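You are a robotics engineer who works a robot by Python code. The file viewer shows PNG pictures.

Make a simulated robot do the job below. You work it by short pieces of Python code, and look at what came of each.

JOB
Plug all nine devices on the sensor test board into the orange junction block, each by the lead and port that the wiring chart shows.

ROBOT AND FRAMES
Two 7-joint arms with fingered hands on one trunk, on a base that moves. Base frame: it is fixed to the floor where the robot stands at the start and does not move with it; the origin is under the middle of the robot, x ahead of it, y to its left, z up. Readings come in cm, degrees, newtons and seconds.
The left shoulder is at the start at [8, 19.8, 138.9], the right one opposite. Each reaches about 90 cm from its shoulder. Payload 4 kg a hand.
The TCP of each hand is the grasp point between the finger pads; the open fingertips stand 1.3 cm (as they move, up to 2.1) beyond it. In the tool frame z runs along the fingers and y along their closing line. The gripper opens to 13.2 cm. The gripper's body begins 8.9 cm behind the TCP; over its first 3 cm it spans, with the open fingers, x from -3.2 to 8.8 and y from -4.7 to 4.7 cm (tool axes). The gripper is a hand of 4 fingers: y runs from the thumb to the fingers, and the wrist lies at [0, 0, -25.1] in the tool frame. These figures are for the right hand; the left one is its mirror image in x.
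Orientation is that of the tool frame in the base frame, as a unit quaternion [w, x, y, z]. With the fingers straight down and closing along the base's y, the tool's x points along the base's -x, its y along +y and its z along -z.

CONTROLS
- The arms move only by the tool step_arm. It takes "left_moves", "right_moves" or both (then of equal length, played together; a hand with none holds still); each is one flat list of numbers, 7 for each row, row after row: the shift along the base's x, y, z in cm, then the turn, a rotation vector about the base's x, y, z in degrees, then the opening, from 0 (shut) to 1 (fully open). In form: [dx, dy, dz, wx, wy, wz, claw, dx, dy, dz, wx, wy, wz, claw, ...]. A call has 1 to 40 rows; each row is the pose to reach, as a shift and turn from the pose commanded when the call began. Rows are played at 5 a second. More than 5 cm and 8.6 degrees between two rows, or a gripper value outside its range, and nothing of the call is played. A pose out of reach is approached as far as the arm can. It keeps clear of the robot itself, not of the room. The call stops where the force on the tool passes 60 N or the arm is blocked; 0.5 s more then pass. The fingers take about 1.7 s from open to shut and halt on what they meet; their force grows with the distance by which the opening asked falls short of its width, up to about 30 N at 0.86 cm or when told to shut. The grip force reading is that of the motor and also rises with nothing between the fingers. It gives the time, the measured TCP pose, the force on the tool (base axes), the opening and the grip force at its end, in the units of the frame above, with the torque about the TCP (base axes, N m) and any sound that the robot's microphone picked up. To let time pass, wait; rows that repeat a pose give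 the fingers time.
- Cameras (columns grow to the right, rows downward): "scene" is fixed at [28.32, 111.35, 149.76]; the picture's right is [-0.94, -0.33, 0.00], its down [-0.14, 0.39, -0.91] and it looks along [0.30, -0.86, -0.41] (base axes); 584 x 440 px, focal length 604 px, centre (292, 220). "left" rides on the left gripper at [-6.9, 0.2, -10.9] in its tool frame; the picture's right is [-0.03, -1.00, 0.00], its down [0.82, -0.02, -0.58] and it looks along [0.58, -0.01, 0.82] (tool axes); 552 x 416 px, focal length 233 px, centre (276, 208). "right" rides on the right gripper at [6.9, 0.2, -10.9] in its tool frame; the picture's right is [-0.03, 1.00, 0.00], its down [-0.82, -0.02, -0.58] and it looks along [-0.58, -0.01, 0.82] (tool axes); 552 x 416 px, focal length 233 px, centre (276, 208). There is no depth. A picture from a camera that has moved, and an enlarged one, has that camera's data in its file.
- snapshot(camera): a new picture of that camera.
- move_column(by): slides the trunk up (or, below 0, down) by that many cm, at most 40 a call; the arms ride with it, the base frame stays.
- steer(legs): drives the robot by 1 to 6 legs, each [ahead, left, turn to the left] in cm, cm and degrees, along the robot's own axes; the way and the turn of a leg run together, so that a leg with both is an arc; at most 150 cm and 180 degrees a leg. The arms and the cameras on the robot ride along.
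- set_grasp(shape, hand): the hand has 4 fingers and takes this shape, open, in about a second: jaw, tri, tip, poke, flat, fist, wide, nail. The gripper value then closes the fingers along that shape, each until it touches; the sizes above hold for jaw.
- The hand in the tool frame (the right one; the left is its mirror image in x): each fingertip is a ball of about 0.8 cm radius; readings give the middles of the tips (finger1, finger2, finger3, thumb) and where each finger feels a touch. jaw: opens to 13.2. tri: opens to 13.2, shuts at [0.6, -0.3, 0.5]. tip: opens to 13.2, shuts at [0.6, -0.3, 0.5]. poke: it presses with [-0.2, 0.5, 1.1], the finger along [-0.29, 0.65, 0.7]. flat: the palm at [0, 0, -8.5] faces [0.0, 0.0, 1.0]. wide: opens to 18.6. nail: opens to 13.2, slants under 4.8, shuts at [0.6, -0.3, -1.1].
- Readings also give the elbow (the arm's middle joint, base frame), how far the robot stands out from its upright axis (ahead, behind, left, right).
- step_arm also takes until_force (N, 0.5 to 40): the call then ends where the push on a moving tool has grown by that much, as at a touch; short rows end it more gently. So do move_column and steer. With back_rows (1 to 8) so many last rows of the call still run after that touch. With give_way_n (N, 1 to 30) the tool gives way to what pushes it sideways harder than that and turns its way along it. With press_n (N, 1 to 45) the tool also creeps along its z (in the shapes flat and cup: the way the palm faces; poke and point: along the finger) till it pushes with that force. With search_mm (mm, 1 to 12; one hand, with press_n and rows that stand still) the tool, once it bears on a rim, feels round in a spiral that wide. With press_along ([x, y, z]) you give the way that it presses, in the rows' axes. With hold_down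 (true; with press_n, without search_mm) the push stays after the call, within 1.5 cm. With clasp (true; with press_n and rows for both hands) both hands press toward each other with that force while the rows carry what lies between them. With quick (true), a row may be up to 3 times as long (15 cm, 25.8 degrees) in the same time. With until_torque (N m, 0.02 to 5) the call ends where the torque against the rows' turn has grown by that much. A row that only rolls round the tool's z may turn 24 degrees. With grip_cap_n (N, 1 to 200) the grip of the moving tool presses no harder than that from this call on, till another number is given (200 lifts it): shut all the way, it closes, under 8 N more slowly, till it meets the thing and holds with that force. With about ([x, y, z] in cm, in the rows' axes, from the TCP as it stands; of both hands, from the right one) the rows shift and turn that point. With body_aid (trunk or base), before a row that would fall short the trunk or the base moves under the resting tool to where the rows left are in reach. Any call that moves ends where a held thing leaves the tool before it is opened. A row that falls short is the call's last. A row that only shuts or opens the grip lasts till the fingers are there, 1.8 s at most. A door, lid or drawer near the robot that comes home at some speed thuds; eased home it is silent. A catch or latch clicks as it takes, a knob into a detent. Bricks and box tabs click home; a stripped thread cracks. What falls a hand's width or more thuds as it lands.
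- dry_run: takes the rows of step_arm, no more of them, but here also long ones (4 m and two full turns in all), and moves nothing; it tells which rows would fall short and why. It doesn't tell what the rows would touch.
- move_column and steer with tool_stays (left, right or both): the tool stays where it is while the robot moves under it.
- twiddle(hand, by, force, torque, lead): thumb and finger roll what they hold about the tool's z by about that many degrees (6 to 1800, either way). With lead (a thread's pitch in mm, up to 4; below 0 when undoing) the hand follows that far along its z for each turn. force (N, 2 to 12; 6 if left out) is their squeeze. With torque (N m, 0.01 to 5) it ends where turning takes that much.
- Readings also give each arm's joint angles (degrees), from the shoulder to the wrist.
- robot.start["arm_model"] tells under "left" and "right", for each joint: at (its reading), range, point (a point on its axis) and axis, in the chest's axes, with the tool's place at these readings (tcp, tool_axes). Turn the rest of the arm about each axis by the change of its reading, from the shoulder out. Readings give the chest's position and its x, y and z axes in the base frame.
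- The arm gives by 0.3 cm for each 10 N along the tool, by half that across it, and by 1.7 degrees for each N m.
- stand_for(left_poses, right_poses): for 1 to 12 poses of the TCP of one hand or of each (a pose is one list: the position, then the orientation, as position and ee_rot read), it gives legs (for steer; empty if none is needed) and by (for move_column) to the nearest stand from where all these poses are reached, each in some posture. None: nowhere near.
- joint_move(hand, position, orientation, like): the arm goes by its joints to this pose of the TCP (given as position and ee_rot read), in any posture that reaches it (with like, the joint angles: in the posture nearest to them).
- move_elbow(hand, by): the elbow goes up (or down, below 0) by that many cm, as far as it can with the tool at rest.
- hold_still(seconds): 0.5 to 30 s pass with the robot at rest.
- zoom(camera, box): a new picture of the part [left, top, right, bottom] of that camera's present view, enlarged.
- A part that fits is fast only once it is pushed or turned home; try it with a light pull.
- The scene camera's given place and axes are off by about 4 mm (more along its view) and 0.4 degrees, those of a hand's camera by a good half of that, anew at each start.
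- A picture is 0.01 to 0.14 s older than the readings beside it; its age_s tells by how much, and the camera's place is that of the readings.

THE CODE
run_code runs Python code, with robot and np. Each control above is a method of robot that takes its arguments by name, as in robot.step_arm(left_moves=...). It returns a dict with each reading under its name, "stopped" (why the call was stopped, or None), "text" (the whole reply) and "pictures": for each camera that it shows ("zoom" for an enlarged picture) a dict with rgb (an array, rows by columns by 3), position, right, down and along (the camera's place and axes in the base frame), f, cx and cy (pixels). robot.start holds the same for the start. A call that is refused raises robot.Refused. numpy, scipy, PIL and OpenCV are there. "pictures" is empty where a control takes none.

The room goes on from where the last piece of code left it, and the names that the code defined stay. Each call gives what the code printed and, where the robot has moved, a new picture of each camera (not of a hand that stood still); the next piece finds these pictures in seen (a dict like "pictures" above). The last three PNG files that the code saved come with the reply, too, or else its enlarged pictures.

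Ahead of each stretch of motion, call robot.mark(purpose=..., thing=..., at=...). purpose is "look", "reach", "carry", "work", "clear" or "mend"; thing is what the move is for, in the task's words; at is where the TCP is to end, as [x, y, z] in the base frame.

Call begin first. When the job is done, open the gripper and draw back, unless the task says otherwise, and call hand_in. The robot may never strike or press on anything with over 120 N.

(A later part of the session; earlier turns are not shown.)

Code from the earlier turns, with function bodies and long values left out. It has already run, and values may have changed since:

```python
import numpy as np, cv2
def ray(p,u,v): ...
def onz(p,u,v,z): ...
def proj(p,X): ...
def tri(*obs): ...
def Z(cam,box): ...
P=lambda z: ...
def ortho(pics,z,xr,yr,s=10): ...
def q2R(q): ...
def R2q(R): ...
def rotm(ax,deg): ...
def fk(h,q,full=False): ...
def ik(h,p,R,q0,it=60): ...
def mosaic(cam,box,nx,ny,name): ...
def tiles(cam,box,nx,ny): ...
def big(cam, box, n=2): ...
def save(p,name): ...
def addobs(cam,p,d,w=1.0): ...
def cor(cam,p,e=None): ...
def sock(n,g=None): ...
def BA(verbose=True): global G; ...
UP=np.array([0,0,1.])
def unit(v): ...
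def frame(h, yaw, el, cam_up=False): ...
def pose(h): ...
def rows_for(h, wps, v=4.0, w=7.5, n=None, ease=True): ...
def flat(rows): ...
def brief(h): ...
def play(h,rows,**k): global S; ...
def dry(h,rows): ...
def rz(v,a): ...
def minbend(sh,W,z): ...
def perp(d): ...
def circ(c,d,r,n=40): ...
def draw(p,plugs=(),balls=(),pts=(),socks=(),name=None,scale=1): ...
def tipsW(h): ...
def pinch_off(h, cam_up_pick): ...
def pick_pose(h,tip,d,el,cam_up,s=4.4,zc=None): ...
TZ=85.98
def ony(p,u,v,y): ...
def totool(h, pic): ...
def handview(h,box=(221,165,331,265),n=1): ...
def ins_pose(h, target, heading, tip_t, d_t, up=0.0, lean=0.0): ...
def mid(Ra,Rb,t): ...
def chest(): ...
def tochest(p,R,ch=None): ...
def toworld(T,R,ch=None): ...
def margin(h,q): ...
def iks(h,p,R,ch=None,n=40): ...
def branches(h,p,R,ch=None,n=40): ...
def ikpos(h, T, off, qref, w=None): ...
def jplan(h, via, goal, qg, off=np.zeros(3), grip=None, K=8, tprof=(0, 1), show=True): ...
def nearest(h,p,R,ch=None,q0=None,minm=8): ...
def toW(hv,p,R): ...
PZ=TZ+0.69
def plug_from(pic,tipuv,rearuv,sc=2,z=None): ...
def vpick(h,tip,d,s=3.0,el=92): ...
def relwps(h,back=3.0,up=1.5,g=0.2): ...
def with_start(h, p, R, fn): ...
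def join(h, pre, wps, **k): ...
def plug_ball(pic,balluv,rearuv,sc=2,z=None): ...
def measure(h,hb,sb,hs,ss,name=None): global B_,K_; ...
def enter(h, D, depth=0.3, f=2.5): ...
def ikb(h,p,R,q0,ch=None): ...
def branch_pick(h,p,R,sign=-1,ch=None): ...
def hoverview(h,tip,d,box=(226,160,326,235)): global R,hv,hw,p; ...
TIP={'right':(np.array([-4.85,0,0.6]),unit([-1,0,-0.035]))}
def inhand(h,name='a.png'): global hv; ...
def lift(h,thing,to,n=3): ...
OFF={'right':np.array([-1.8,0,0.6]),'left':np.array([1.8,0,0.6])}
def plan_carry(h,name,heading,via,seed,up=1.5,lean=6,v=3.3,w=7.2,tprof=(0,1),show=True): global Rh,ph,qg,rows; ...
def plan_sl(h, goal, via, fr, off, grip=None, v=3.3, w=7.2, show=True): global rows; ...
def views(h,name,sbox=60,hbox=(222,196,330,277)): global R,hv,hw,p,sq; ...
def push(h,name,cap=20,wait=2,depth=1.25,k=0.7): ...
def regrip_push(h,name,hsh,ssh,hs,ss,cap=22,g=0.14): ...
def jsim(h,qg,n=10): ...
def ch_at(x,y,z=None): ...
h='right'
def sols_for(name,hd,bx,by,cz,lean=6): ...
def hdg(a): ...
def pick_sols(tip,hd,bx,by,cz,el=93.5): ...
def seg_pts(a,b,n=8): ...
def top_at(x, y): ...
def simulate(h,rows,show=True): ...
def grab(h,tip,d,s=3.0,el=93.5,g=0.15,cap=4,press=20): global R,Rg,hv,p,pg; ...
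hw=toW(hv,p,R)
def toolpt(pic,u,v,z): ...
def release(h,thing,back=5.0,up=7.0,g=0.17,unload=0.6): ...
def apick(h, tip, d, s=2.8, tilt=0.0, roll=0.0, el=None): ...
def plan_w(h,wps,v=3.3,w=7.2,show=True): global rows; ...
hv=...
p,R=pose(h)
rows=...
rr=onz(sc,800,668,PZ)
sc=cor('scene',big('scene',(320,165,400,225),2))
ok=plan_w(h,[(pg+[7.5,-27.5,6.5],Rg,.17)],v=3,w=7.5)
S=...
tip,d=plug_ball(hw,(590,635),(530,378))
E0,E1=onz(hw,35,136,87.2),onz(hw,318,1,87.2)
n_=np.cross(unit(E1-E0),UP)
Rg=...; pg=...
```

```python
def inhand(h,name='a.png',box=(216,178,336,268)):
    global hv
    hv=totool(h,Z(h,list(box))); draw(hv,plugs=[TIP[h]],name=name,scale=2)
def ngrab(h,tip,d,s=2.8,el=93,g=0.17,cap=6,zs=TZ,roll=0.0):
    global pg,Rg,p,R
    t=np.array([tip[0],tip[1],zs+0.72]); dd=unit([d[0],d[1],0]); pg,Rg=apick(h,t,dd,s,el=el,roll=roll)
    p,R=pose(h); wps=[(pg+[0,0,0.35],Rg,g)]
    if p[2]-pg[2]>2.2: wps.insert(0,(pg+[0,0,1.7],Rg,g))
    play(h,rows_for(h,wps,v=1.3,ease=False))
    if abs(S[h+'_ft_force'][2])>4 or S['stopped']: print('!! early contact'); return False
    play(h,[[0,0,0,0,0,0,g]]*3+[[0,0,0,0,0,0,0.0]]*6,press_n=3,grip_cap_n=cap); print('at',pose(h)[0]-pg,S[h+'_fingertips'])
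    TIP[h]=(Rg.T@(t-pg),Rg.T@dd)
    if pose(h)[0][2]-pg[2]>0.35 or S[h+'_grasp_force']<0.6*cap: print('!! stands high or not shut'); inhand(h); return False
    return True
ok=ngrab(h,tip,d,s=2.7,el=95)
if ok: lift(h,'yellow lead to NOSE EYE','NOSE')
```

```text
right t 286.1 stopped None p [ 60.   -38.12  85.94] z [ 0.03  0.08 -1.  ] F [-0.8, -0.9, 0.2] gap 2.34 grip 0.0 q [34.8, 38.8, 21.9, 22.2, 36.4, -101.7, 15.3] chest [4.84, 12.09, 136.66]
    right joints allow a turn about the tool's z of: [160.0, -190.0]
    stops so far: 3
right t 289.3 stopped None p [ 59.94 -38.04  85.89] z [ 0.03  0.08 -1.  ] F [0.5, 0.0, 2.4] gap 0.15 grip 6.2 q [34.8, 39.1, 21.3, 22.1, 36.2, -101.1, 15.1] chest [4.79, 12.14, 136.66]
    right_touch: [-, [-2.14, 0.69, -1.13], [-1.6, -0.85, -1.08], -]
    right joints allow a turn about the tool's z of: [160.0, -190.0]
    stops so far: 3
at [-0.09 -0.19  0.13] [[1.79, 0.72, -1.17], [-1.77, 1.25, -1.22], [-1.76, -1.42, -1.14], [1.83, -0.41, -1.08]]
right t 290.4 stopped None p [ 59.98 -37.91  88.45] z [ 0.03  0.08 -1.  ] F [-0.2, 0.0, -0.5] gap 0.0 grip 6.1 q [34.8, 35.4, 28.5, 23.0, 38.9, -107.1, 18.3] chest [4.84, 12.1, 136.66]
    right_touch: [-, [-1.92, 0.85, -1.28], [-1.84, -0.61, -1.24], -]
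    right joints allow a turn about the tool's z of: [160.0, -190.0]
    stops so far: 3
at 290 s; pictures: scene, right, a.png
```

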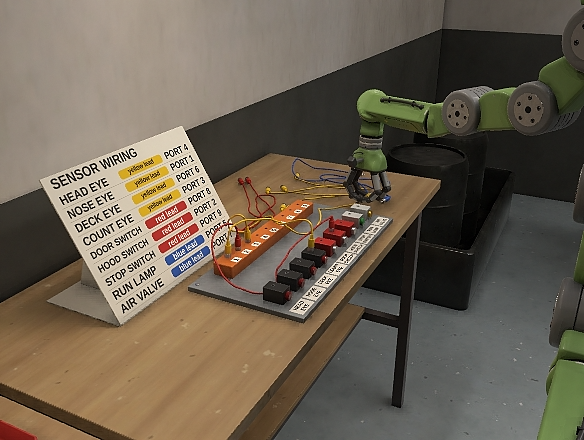

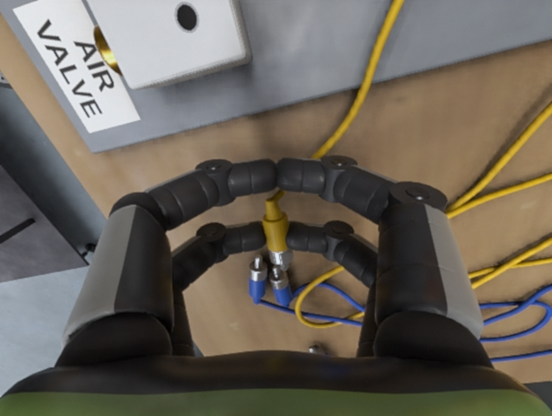

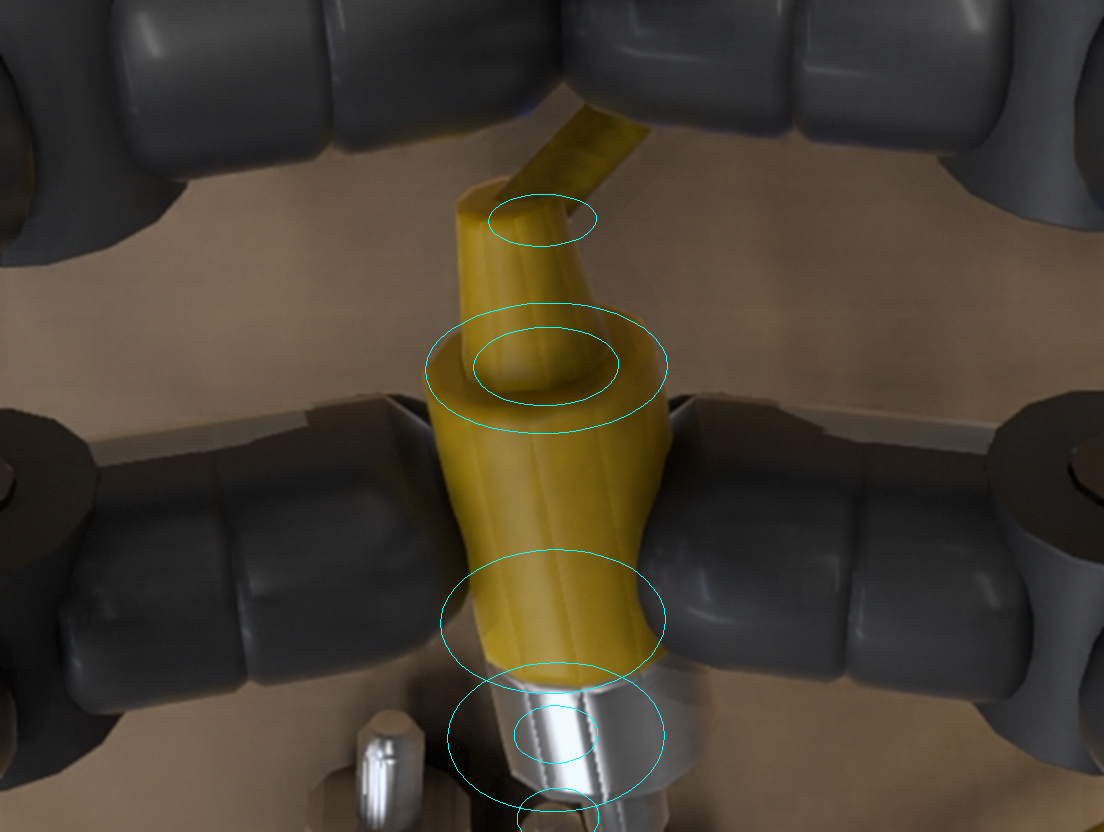

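```python
import inspect
import dis
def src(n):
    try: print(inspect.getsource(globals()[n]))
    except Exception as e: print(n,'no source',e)
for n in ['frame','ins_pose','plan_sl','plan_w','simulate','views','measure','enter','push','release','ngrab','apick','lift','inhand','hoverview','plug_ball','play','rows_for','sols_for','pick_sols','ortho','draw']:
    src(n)
```

```text
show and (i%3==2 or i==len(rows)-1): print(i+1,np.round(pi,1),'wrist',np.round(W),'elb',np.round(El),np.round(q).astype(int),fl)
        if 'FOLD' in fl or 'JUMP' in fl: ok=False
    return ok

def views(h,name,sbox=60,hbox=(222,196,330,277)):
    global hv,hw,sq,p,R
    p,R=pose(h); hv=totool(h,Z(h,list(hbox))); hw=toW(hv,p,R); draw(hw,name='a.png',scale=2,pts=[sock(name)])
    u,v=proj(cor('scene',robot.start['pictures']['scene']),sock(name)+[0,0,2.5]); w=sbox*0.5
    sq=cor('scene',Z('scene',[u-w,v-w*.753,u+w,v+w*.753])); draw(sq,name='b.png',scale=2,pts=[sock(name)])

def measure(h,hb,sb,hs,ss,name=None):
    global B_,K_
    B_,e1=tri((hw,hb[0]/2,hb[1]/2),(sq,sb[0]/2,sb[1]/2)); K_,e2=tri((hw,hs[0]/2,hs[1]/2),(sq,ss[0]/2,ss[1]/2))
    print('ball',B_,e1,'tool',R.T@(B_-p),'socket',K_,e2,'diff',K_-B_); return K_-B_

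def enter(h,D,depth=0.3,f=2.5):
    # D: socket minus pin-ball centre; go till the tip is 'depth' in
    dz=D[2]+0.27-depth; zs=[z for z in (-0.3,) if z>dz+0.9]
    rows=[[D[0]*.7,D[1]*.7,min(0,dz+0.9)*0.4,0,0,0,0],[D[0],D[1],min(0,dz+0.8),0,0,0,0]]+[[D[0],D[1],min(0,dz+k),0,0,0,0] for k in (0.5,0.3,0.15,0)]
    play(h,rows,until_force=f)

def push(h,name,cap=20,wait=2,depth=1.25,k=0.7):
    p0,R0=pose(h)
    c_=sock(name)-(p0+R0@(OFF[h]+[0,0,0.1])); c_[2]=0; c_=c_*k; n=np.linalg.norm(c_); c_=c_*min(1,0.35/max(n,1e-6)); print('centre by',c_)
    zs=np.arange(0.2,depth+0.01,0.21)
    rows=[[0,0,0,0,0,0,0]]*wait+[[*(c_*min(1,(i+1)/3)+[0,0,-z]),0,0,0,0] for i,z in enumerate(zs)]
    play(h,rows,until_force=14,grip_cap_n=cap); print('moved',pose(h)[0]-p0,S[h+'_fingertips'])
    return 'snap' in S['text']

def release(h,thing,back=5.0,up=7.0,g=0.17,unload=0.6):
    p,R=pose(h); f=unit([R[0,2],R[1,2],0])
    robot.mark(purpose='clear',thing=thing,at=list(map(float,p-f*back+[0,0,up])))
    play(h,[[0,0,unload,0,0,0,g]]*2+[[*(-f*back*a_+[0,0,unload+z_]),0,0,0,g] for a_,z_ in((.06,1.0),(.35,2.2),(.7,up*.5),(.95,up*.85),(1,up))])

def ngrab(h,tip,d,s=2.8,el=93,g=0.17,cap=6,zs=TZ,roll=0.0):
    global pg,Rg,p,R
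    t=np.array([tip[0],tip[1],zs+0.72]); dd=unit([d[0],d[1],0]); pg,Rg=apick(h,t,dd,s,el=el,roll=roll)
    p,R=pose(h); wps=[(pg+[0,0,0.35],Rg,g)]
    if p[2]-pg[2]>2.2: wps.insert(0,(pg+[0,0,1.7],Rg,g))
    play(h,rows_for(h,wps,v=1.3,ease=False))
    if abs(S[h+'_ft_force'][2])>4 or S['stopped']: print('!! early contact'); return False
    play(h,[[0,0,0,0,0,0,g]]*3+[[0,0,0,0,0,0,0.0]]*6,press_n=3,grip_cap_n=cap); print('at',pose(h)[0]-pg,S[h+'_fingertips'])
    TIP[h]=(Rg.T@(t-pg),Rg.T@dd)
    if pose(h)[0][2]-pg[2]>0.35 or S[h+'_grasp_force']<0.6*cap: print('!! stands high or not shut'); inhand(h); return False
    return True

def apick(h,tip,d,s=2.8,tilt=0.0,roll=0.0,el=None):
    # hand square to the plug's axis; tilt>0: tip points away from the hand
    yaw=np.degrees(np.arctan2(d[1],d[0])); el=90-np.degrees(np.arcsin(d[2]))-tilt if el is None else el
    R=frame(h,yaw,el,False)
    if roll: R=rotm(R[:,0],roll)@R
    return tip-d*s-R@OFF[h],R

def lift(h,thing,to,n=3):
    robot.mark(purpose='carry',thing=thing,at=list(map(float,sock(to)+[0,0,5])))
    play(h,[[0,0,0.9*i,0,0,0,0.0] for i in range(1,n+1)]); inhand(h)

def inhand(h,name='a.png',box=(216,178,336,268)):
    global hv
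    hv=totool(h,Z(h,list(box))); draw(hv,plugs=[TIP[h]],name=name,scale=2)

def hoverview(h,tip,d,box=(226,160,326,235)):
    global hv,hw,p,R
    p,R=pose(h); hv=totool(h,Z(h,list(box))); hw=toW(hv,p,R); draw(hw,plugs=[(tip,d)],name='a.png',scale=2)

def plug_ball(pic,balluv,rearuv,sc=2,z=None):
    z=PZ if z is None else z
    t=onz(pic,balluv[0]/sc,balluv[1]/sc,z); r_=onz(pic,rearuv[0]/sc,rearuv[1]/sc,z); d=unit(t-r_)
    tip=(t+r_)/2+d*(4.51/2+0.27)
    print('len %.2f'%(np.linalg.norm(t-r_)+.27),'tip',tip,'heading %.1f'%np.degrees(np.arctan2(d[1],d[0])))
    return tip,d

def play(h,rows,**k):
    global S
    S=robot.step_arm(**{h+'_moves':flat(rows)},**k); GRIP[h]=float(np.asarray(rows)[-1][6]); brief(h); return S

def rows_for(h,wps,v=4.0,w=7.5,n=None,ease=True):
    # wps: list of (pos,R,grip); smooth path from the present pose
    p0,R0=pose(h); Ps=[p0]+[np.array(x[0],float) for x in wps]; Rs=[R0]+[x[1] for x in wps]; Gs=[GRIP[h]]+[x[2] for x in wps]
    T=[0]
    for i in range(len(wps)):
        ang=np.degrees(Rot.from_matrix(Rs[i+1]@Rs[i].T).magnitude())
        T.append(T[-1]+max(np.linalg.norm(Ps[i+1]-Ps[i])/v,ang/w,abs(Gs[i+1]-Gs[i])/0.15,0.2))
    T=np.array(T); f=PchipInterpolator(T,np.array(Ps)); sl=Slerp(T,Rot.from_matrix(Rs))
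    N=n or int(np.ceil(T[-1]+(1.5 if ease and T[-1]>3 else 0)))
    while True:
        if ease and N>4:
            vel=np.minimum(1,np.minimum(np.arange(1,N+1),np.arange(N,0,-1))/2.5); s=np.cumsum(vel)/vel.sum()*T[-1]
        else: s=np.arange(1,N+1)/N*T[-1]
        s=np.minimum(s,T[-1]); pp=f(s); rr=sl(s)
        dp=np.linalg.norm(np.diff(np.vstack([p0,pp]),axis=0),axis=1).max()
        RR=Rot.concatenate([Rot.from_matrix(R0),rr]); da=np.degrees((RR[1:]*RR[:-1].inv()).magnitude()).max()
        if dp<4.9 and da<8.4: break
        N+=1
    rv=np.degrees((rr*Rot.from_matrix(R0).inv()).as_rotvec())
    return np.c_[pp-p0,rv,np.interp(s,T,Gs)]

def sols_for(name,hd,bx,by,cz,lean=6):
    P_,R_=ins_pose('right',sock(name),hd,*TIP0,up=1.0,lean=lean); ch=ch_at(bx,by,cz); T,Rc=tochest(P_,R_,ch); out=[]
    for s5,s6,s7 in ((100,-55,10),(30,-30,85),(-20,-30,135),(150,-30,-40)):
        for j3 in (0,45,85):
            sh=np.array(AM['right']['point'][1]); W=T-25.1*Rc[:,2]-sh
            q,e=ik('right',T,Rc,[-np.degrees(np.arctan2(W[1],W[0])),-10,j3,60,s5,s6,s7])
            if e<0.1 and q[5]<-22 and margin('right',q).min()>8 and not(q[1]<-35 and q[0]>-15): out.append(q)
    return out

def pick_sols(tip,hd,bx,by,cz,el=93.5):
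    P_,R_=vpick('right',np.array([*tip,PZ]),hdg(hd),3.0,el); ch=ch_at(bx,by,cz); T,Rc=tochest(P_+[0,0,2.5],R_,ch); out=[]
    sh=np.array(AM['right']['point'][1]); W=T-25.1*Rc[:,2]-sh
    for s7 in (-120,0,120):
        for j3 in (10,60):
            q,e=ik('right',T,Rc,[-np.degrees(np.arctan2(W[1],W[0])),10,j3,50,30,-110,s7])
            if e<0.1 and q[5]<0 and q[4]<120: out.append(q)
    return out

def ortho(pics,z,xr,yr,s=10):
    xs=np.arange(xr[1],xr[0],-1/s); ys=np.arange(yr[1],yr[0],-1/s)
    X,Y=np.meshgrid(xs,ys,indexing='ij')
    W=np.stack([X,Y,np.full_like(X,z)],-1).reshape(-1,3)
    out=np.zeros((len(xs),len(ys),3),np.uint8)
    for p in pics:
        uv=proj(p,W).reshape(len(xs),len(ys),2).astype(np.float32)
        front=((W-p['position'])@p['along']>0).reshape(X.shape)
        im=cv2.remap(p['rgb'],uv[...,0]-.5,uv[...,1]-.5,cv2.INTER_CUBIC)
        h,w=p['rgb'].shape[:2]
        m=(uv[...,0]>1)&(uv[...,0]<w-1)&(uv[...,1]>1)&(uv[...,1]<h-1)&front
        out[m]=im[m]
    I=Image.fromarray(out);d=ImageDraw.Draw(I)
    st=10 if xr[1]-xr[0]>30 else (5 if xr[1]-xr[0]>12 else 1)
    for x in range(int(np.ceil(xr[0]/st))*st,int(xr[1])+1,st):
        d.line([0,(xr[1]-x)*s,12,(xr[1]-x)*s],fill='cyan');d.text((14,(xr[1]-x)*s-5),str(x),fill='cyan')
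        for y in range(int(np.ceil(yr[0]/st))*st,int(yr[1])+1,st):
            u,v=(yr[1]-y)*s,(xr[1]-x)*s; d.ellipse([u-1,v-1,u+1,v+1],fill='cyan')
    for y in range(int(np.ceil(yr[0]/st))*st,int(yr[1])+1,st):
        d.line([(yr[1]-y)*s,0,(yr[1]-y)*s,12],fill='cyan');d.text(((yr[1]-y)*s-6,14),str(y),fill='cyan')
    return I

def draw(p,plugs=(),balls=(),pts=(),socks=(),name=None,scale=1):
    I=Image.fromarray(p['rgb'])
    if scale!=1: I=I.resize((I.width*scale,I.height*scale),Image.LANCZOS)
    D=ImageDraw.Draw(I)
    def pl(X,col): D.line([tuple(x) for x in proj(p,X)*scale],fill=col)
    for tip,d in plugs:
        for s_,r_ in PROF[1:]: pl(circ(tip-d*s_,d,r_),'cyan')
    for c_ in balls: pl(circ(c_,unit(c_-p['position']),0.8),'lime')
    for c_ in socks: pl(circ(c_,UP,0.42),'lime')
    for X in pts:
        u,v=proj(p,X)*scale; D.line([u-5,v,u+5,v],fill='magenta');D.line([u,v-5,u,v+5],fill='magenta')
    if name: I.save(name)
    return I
at 290 s; pictures: none, as the robot has not moved
```

```python
S=robot.snapshot(camera='scene')['pictures']['scene']
Hh=robot.snapshot(camera='right')['pictures']['right']
save(S,'a.png'); save(Hh,'b.png')
print(pose('right'))
```

```text
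Traceback (most recent call last):
  File "code154", line 4, in <module>
    print(pose('right'))
          ~~~~^^^^^^^^^
  File "code14", line 13, in pose
    def pose(h): return np.array(S[h+'_position'],float),q2R(S[h+'_ee_rot'])
                                 ~^^^^^^^^^^^^^^^
KeyError: 'right_position'
at 293 s; pictures: a.png, b.png
```

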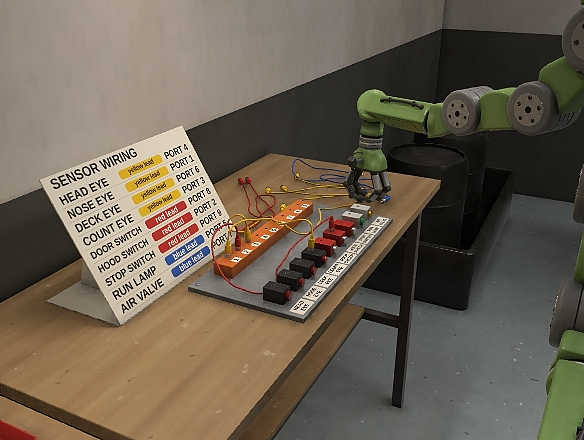

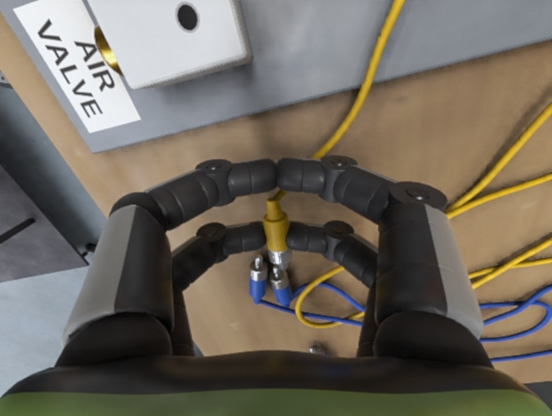

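```python
S=robot.hold_still(seconds=0.5)
brief('right'); print(pose('right'))
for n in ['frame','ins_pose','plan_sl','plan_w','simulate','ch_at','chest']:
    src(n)
```

```text
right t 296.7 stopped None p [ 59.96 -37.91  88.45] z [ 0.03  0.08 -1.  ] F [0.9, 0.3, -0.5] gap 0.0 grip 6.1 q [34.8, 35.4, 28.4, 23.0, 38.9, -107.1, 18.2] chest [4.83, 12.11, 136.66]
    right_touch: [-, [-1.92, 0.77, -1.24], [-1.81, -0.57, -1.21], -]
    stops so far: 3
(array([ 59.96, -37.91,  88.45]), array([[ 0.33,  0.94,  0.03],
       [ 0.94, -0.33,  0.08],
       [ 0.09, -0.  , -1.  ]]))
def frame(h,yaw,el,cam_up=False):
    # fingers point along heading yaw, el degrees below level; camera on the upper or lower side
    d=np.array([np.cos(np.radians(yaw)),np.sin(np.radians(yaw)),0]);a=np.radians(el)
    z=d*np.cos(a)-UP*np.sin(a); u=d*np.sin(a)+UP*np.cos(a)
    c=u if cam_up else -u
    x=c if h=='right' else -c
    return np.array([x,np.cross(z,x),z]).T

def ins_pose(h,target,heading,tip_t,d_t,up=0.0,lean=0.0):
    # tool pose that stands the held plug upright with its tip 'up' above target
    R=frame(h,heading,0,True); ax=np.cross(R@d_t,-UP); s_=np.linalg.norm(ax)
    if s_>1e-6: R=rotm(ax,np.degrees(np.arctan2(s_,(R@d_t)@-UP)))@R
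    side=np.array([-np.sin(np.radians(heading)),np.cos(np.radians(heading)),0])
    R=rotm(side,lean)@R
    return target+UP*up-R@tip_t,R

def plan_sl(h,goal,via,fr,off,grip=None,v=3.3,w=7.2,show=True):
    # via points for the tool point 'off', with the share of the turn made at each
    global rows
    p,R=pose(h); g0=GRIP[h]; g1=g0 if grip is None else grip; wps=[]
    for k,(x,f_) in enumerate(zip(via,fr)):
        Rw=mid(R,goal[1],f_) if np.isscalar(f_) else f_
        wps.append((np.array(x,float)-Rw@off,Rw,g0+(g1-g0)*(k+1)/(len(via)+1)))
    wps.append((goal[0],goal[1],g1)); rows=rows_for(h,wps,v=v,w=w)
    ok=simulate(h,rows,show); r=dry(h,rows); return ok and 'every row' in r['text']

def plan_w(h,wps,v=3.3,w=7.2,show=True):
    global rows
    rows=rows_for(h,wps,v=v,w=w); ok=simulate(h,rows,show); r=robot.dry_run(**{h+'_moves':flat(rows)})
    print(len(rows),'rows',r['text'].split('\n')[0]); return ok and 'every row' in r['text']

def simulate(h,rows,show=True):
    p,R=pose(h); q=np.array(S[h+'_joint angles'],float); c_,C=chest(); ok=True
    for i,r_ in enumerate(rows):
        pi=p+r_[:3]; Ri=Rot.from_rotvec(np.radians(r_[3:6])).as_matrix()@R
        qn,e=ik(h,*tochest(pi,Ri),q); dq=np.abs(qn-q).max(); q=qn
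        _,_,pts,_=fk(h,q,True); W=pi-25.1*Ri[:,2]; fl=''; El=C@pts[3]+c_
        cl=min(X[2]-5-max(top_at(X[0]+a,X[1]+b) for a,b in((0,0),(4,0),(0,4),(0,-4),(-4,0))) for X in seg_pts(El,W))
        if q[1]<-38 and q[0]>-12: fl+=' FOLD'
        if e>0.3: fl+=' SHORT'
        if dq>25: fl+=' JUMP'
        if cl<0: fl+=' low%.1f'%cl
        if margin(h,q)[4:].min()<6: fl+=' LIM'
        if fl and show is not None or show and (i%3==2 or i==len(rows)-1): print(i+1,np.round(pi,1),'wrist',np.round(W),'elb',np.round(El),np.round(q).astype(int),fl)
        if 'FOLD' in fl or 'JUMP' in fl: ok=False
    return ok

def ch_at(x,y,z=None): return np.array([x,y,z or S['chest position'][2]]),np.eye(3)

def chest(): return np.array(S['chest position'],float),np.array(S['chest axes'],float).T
at 297 s; pictures: scene
```

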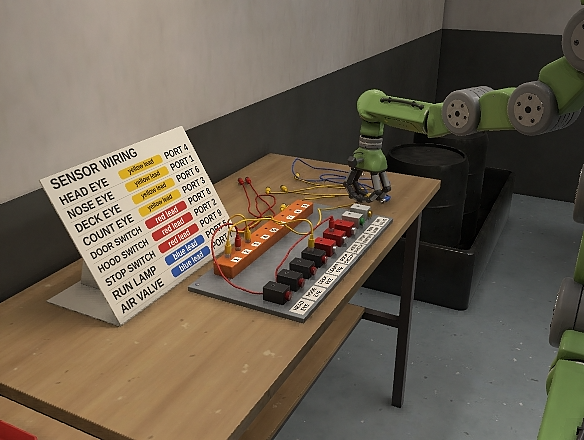

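```python
h='right'
TIP[h]=(np.array([-4.5,0.42,-1.33]),unit([-0.985,0.135,-0.087]))
inhand(h,'a.png')
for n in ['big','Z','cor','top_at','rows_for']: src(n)
```

```text
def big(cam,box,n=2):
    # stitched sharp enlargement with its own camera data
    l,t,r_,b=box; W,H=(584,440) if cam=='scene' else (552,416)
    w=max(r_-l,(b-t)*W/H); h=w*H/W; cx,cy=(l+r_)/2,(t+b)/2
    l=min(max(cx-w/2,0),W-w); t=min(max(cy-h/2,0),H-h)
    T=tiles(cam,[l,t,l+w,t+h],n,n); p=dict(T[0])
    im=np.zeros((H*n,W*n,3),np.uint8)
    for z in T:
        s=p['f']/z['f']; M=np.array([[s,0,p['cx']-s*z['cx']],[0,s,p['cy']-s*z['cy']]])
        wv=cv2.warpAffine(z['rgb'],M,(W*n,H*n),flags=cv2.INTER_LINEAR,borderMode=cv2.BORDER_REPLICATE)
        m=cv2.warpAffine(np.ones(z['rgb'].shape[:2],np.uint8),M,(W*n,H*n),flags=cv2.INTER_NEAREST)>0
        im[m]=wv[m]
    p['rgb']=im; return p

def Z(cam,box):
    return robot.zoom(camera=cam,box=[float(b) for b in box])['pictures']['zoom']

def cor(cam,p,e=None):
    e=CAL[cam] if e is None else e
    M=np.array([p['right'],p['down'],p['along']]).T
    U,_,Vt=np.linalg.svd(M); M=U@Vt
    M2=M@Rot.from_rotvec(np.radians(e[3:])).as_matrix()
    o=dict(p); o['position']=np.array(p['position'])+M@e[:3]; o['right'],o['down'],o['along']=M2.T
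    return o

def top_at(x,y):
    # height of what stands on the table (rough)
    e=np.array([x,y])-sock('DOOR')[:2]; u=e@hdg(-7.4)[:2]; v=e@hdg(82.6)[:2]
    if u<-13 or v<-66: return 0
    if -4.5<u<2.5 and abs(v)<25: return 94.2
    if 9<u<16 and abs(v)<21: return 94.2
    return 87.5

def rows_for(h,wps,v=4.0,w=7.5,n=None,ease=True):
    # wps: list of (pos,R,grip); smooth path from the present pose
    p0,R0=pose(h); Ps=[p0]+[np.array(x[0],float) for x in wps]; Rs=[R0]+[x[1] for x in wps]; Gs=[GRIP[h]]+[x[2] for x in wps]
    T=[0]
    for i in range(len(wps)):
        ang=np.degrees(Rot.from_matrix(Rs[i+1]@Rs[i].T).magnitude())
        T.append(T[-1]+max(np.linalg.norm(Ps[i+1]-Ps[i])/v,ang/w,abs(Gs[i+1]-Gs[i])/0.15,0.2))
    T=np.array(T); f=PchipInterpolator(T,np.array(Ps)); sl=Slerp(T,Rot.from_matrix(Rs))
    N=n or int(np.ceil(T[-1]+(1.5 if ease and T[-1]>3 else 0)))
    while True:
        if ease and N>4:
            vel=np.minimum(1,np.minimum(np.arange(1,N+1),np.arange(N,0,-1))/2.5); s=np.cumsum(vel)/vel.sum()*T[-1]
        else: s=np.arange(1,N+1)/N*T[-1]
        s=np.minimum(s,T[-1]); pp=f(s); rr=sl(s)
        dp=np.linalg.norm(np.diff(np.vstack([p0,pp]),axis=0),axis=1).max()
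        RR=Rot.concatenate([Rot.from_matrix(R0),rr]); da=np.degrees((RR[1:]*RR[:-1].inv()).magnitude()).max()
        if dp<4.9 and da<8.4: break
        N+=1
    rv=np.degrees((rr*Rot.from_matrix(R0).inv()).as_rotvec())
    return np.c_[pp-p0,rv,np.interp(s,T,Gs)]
at 300 s; pictures: a.png
```

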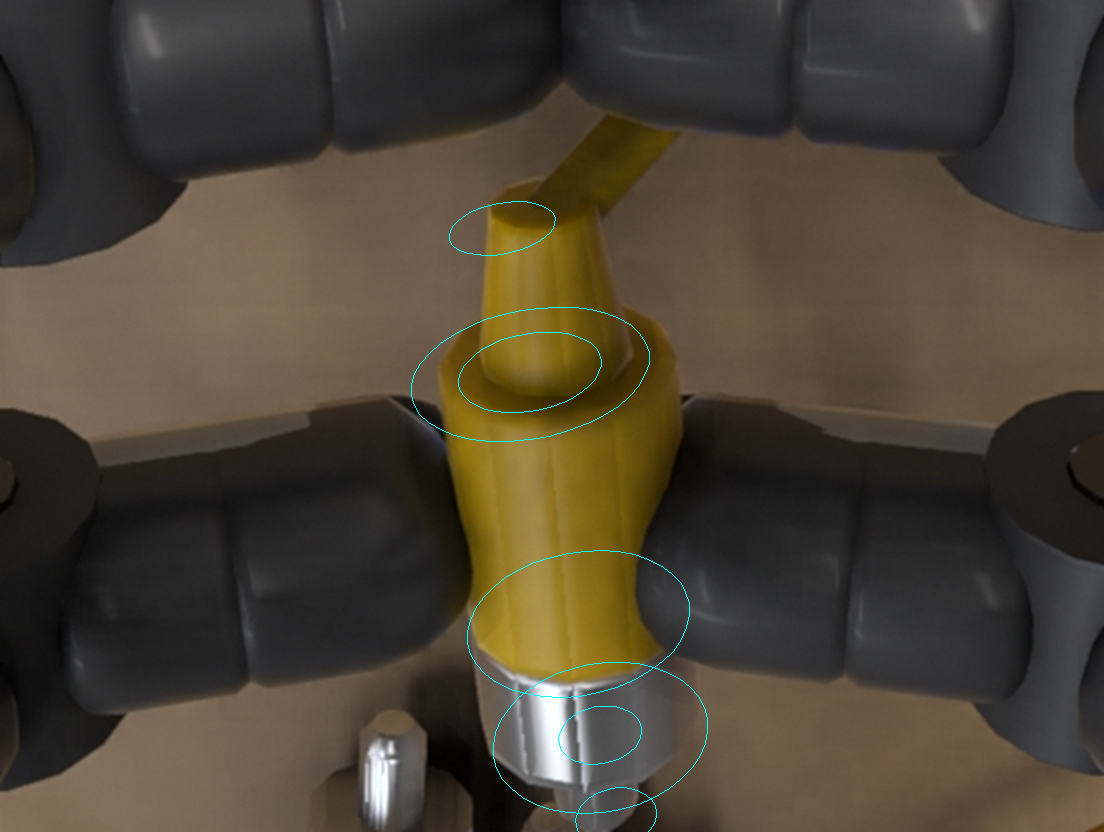

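```python
B=big('scene',[180,150,420,330],2)
save(B,'b.png')
```

```text
at 302 s; pictures: b.png
```

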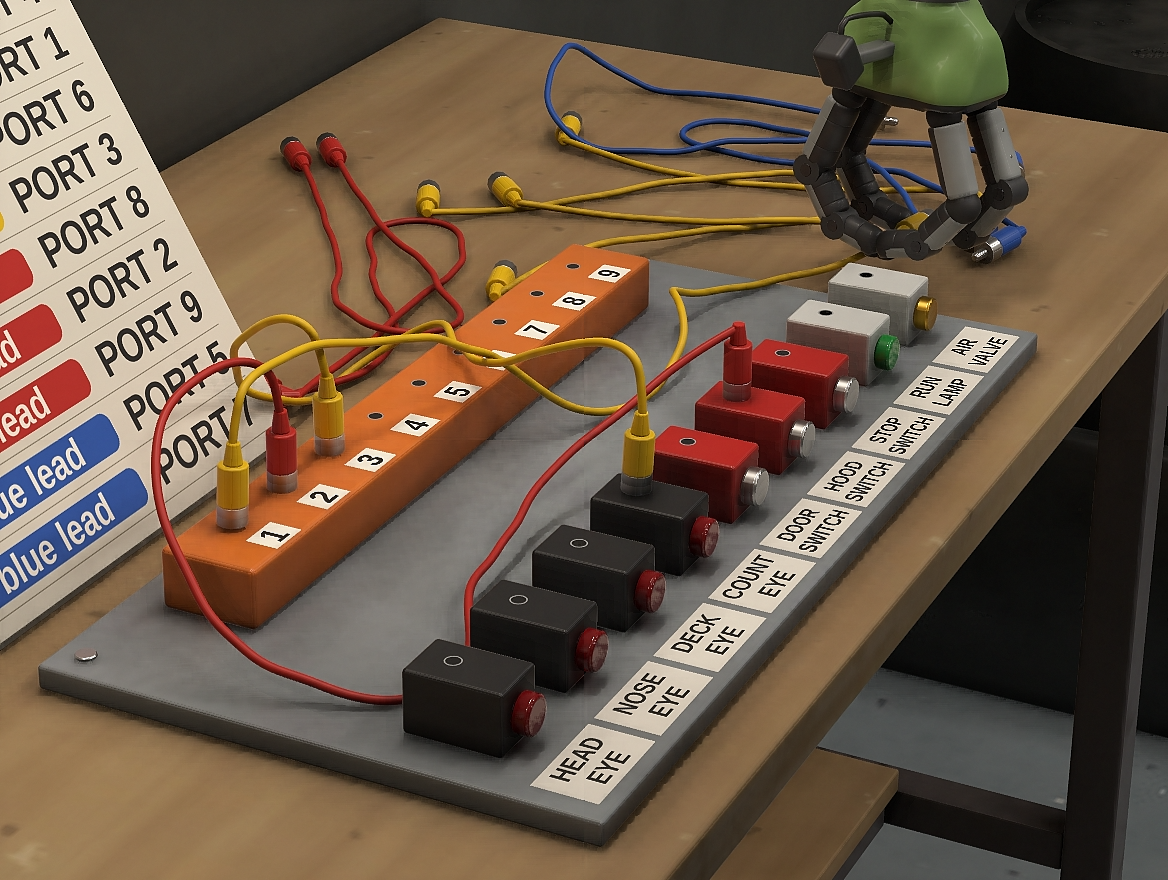

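```python
TIP[h]=(np.array([-4.45,0.3,-1.33]),unit([-0.995,0.06,-0.087]))
draw(hv,plugs=[TIP[h]],name='a.png',scale=2)
print(sock('NOSE'))
goal=ins_pose(h,sock('NOSE'),38,*TIP[h],up=1.5,lean=7)
print(goal[0])
ok=plan_sl(h,goal,[[60.5,-38.5,97],[63.5,-28,105],[66,-10,107],[65.8,5,102.5]],[0.05,0.35,0.75,0.97],OFF[h]); print(ok,len(rows))
```

```text
[65.03  9.52 90.22]
[66.18 10.46 96.13]
3 [ 61.  -36.9  95.4] wrist [ 59. -40. 120.] elb [ 34. -23. 121.] [  35   34   39   21   48 -118   26] 
6 [ 63.3 -31.3 102.4] wrist [ 57. -40. 125.] elb [ 33. -22. 123.] [  36   27   57   17   68 -125   38] 
9 [ 65.3 -22.8 106.1] wrist [ 55. -36. 125.] elb [ 29. -19. 121.] [  34   11   71   21   82 -119   46] 
12 [ 66.9 -13.4 108. ] wrist [ 52. -29. 121.] elb [ 25. -14. 118.] [  28   -9   79   33   88 -101   46] 
15 [ 67.1  -3.8 107.7] wrist [ 49. -20. 115.] elb [ 20. -10. 114.] [ 19 -26  79  45  90 -77  38] 
18 [ 66.8   5.2 104.5] wrist [ 47. -11. 107.] elb [ 17.  -8. 111.] [  5 -31  68  51  97 -51  19] 
21 [66.3 10.  97.5] wrist [47. -5. 99.] elb [ 17.  -7. 108.] [ -4 -22  51  50 113 -41  -3] 
22 [66.2 10.5 96.1] wrist [46. -5. 97.] elb [ 18.  -7. 108.] [ -5 -20  47  50 117 -41  -7] 
22 rows: every row is in reach
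right fingertips at the last pose, as now bent (base frame): [[66.0, 9.2, 97.9], [65.9, 8.8, 94.3], [64.5, 10.6, 94.4], [65.3, 10.0, 98.0]]
True 22
at 302 s; pictures: scene, a.png
```

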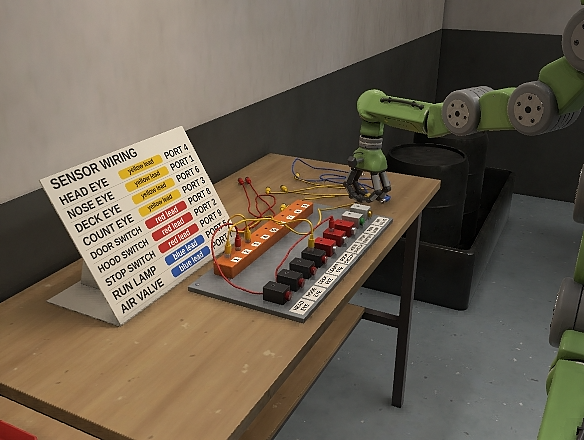

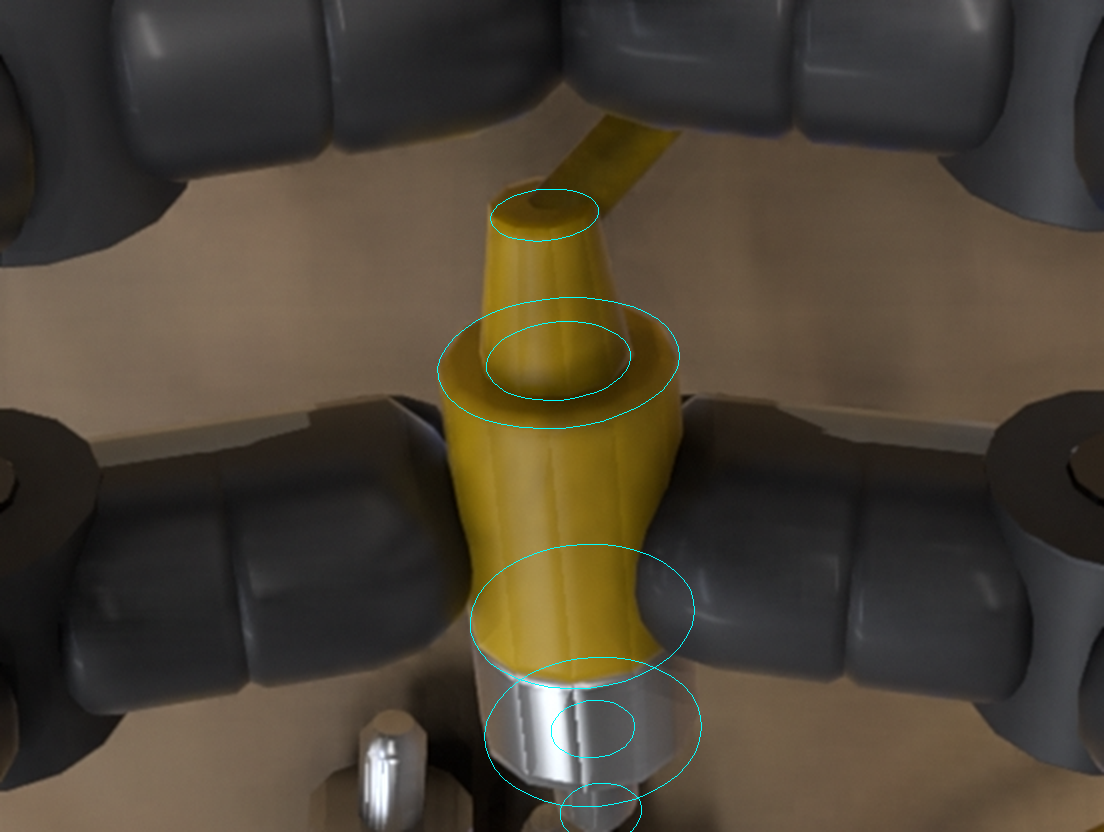

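```python
robot.mark(purpose='carry',thing='yellow lead plug (port 1) to NOSE EYE',at=list(map(float,goal[0])))
play(h,rows)
views(h,'NOSE',hbox=(218,205,334,292))
```

```text
right t 307.3 stopped None p [66.13 10.4  95.9 ] z [ 0.79  0.61 -0.04] F [0.5, -0.4, -0.6] gap 0.0 grip 6.5 q [-4.4, -20.3, 46.2, 51.2, 115.7, -40.4, -6.2] chest [4.93, 12.28, 136.57]
    right_touch: [-, [-1.89, 0.82, -1.17], [-1.85, -0.5, -1.12], -]
    right joints allow a turn about the tool's z of: [200.0, -180.0]
    stops so far: 3
at 307 s; pictures: scene, right, a.png, b.png
```

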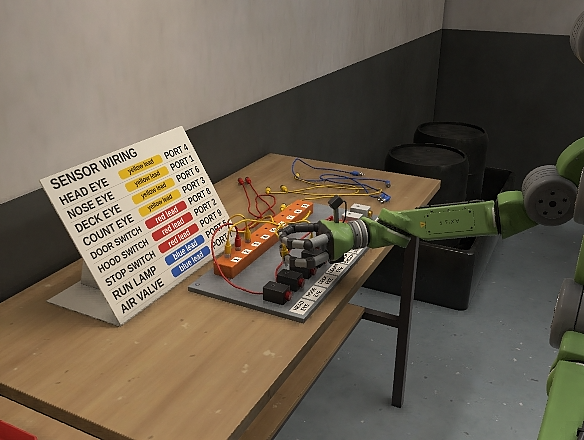

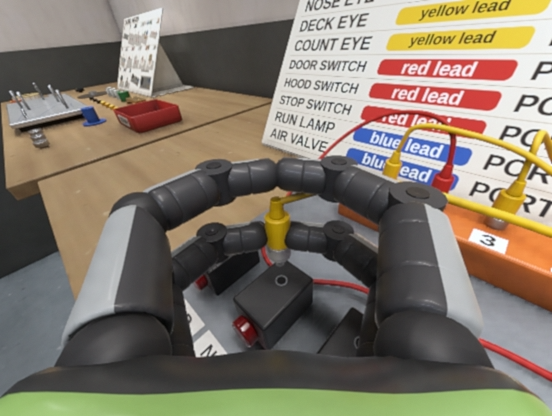

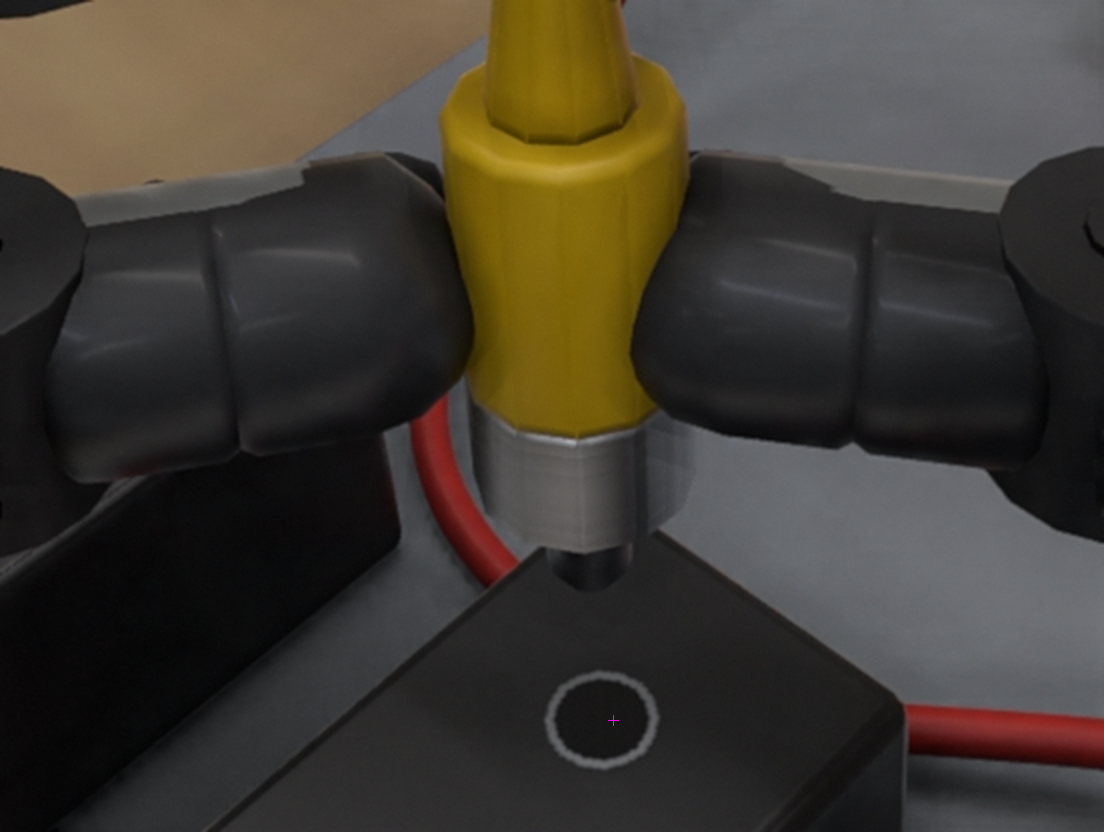

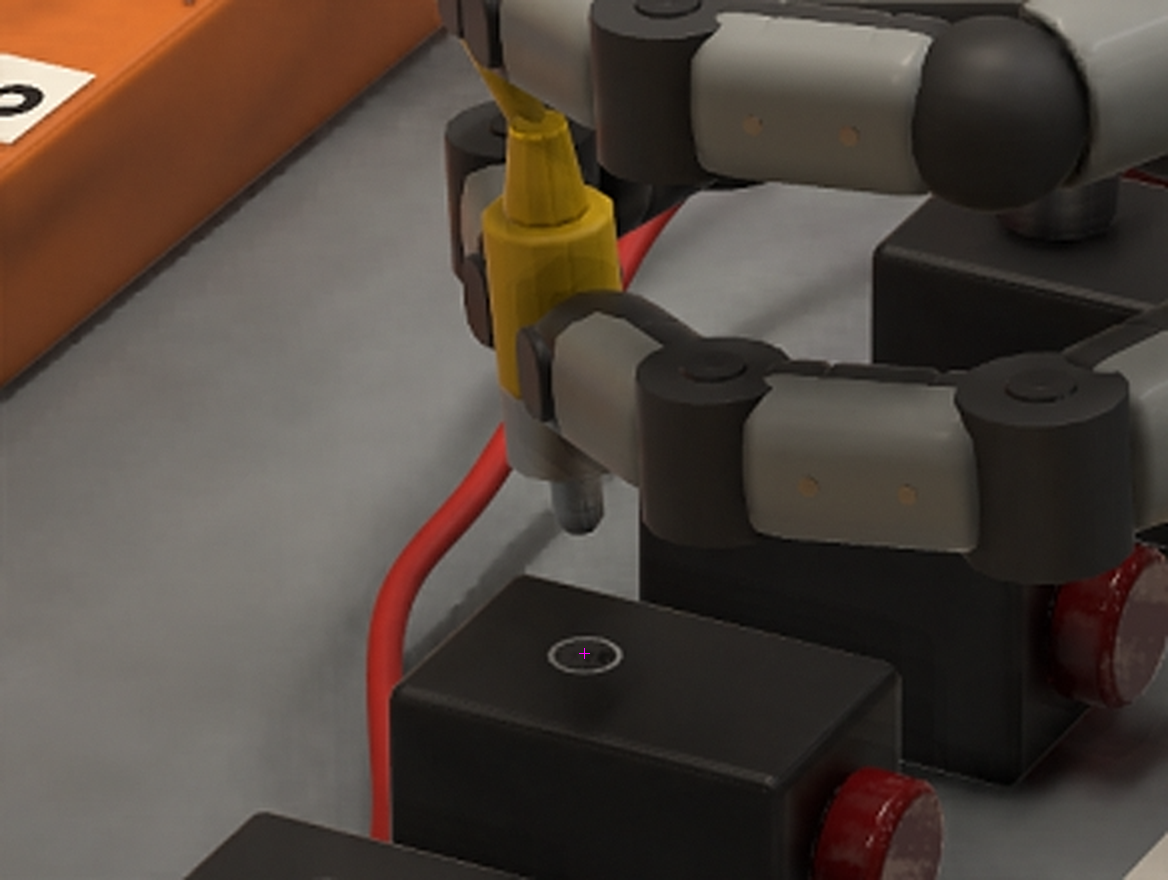

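```python
D=measure(h,(590,549),(578,509),(601,720),(585,655))
```

```text
ball [65.07  9.6  91.95] [0.01, 0.01] tool [-4.    0.21 -1.18] socket [64.99  9.59 90.24] [0.01, 0.01] diff [-0.08 -0.01 -1.71]
at 307 s; pictures: none, as the robot has not moved
```

```python
robot.mark(purpose='work',thing='push the yellow plug into NOSE EYE',at=list(map(float,pose(h)[0]+D+[0,0,-1.0])))
enter(h,D)
if not S['stopped']:
    print(push(h,'NOSE',depth=1.5))
views(h,'NOSE',hbox=(218,205,334,292))
```

```text
right t 309.0 stopped None p [66.26 10.27 94.37] z [ 0.79  0.61 -0.04] F [-0.3, 0.1, 0.3] gap 0.0 grip 6.1 q [-4.5, -17.7, 42.3, 50.1, 119.0, -41.1, -9.7] chest [4.92, 12.28, 136.58]
    right_touch: [-, [-1.81, 0.8, -1.14], [-1.83, -0.48, -1.21], -]
    right joints allow a turn about the tool's z of: [200.0, -170.0]
    stops so far: 3
centre by [-0.23 -0.13  0.  ]
right t 311.3 stopped None p [66.12 10.3  93.38] z [ 0.79  0.61 -0.03] F [0.3, 1.3, 10.0] gap 0.0 grip 20.3 q [-4.2, -16.0, 39.5, 49.6, 121.7, -42.1, -12.4] chest [4.79, 12.4, 136.68]
    right_touch: [-, [-1.93, 0.75, -1.0], [-1.96, -0.43, -1.22], -]
    right joints allow a turn about the tool's z of: [200.0, -170.0]
    heard: snap
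    stops so far: 3
moved [-0.14  0.03 -0.99] [[1.76, 0.57, -1.13], [-1.81, 1.1, -1.18], [-1.77, -0.97, -1.39], [1.83, -0.41, -1.08]]
True
at 311 s; pictures: scene, right, a.png, b.png
```

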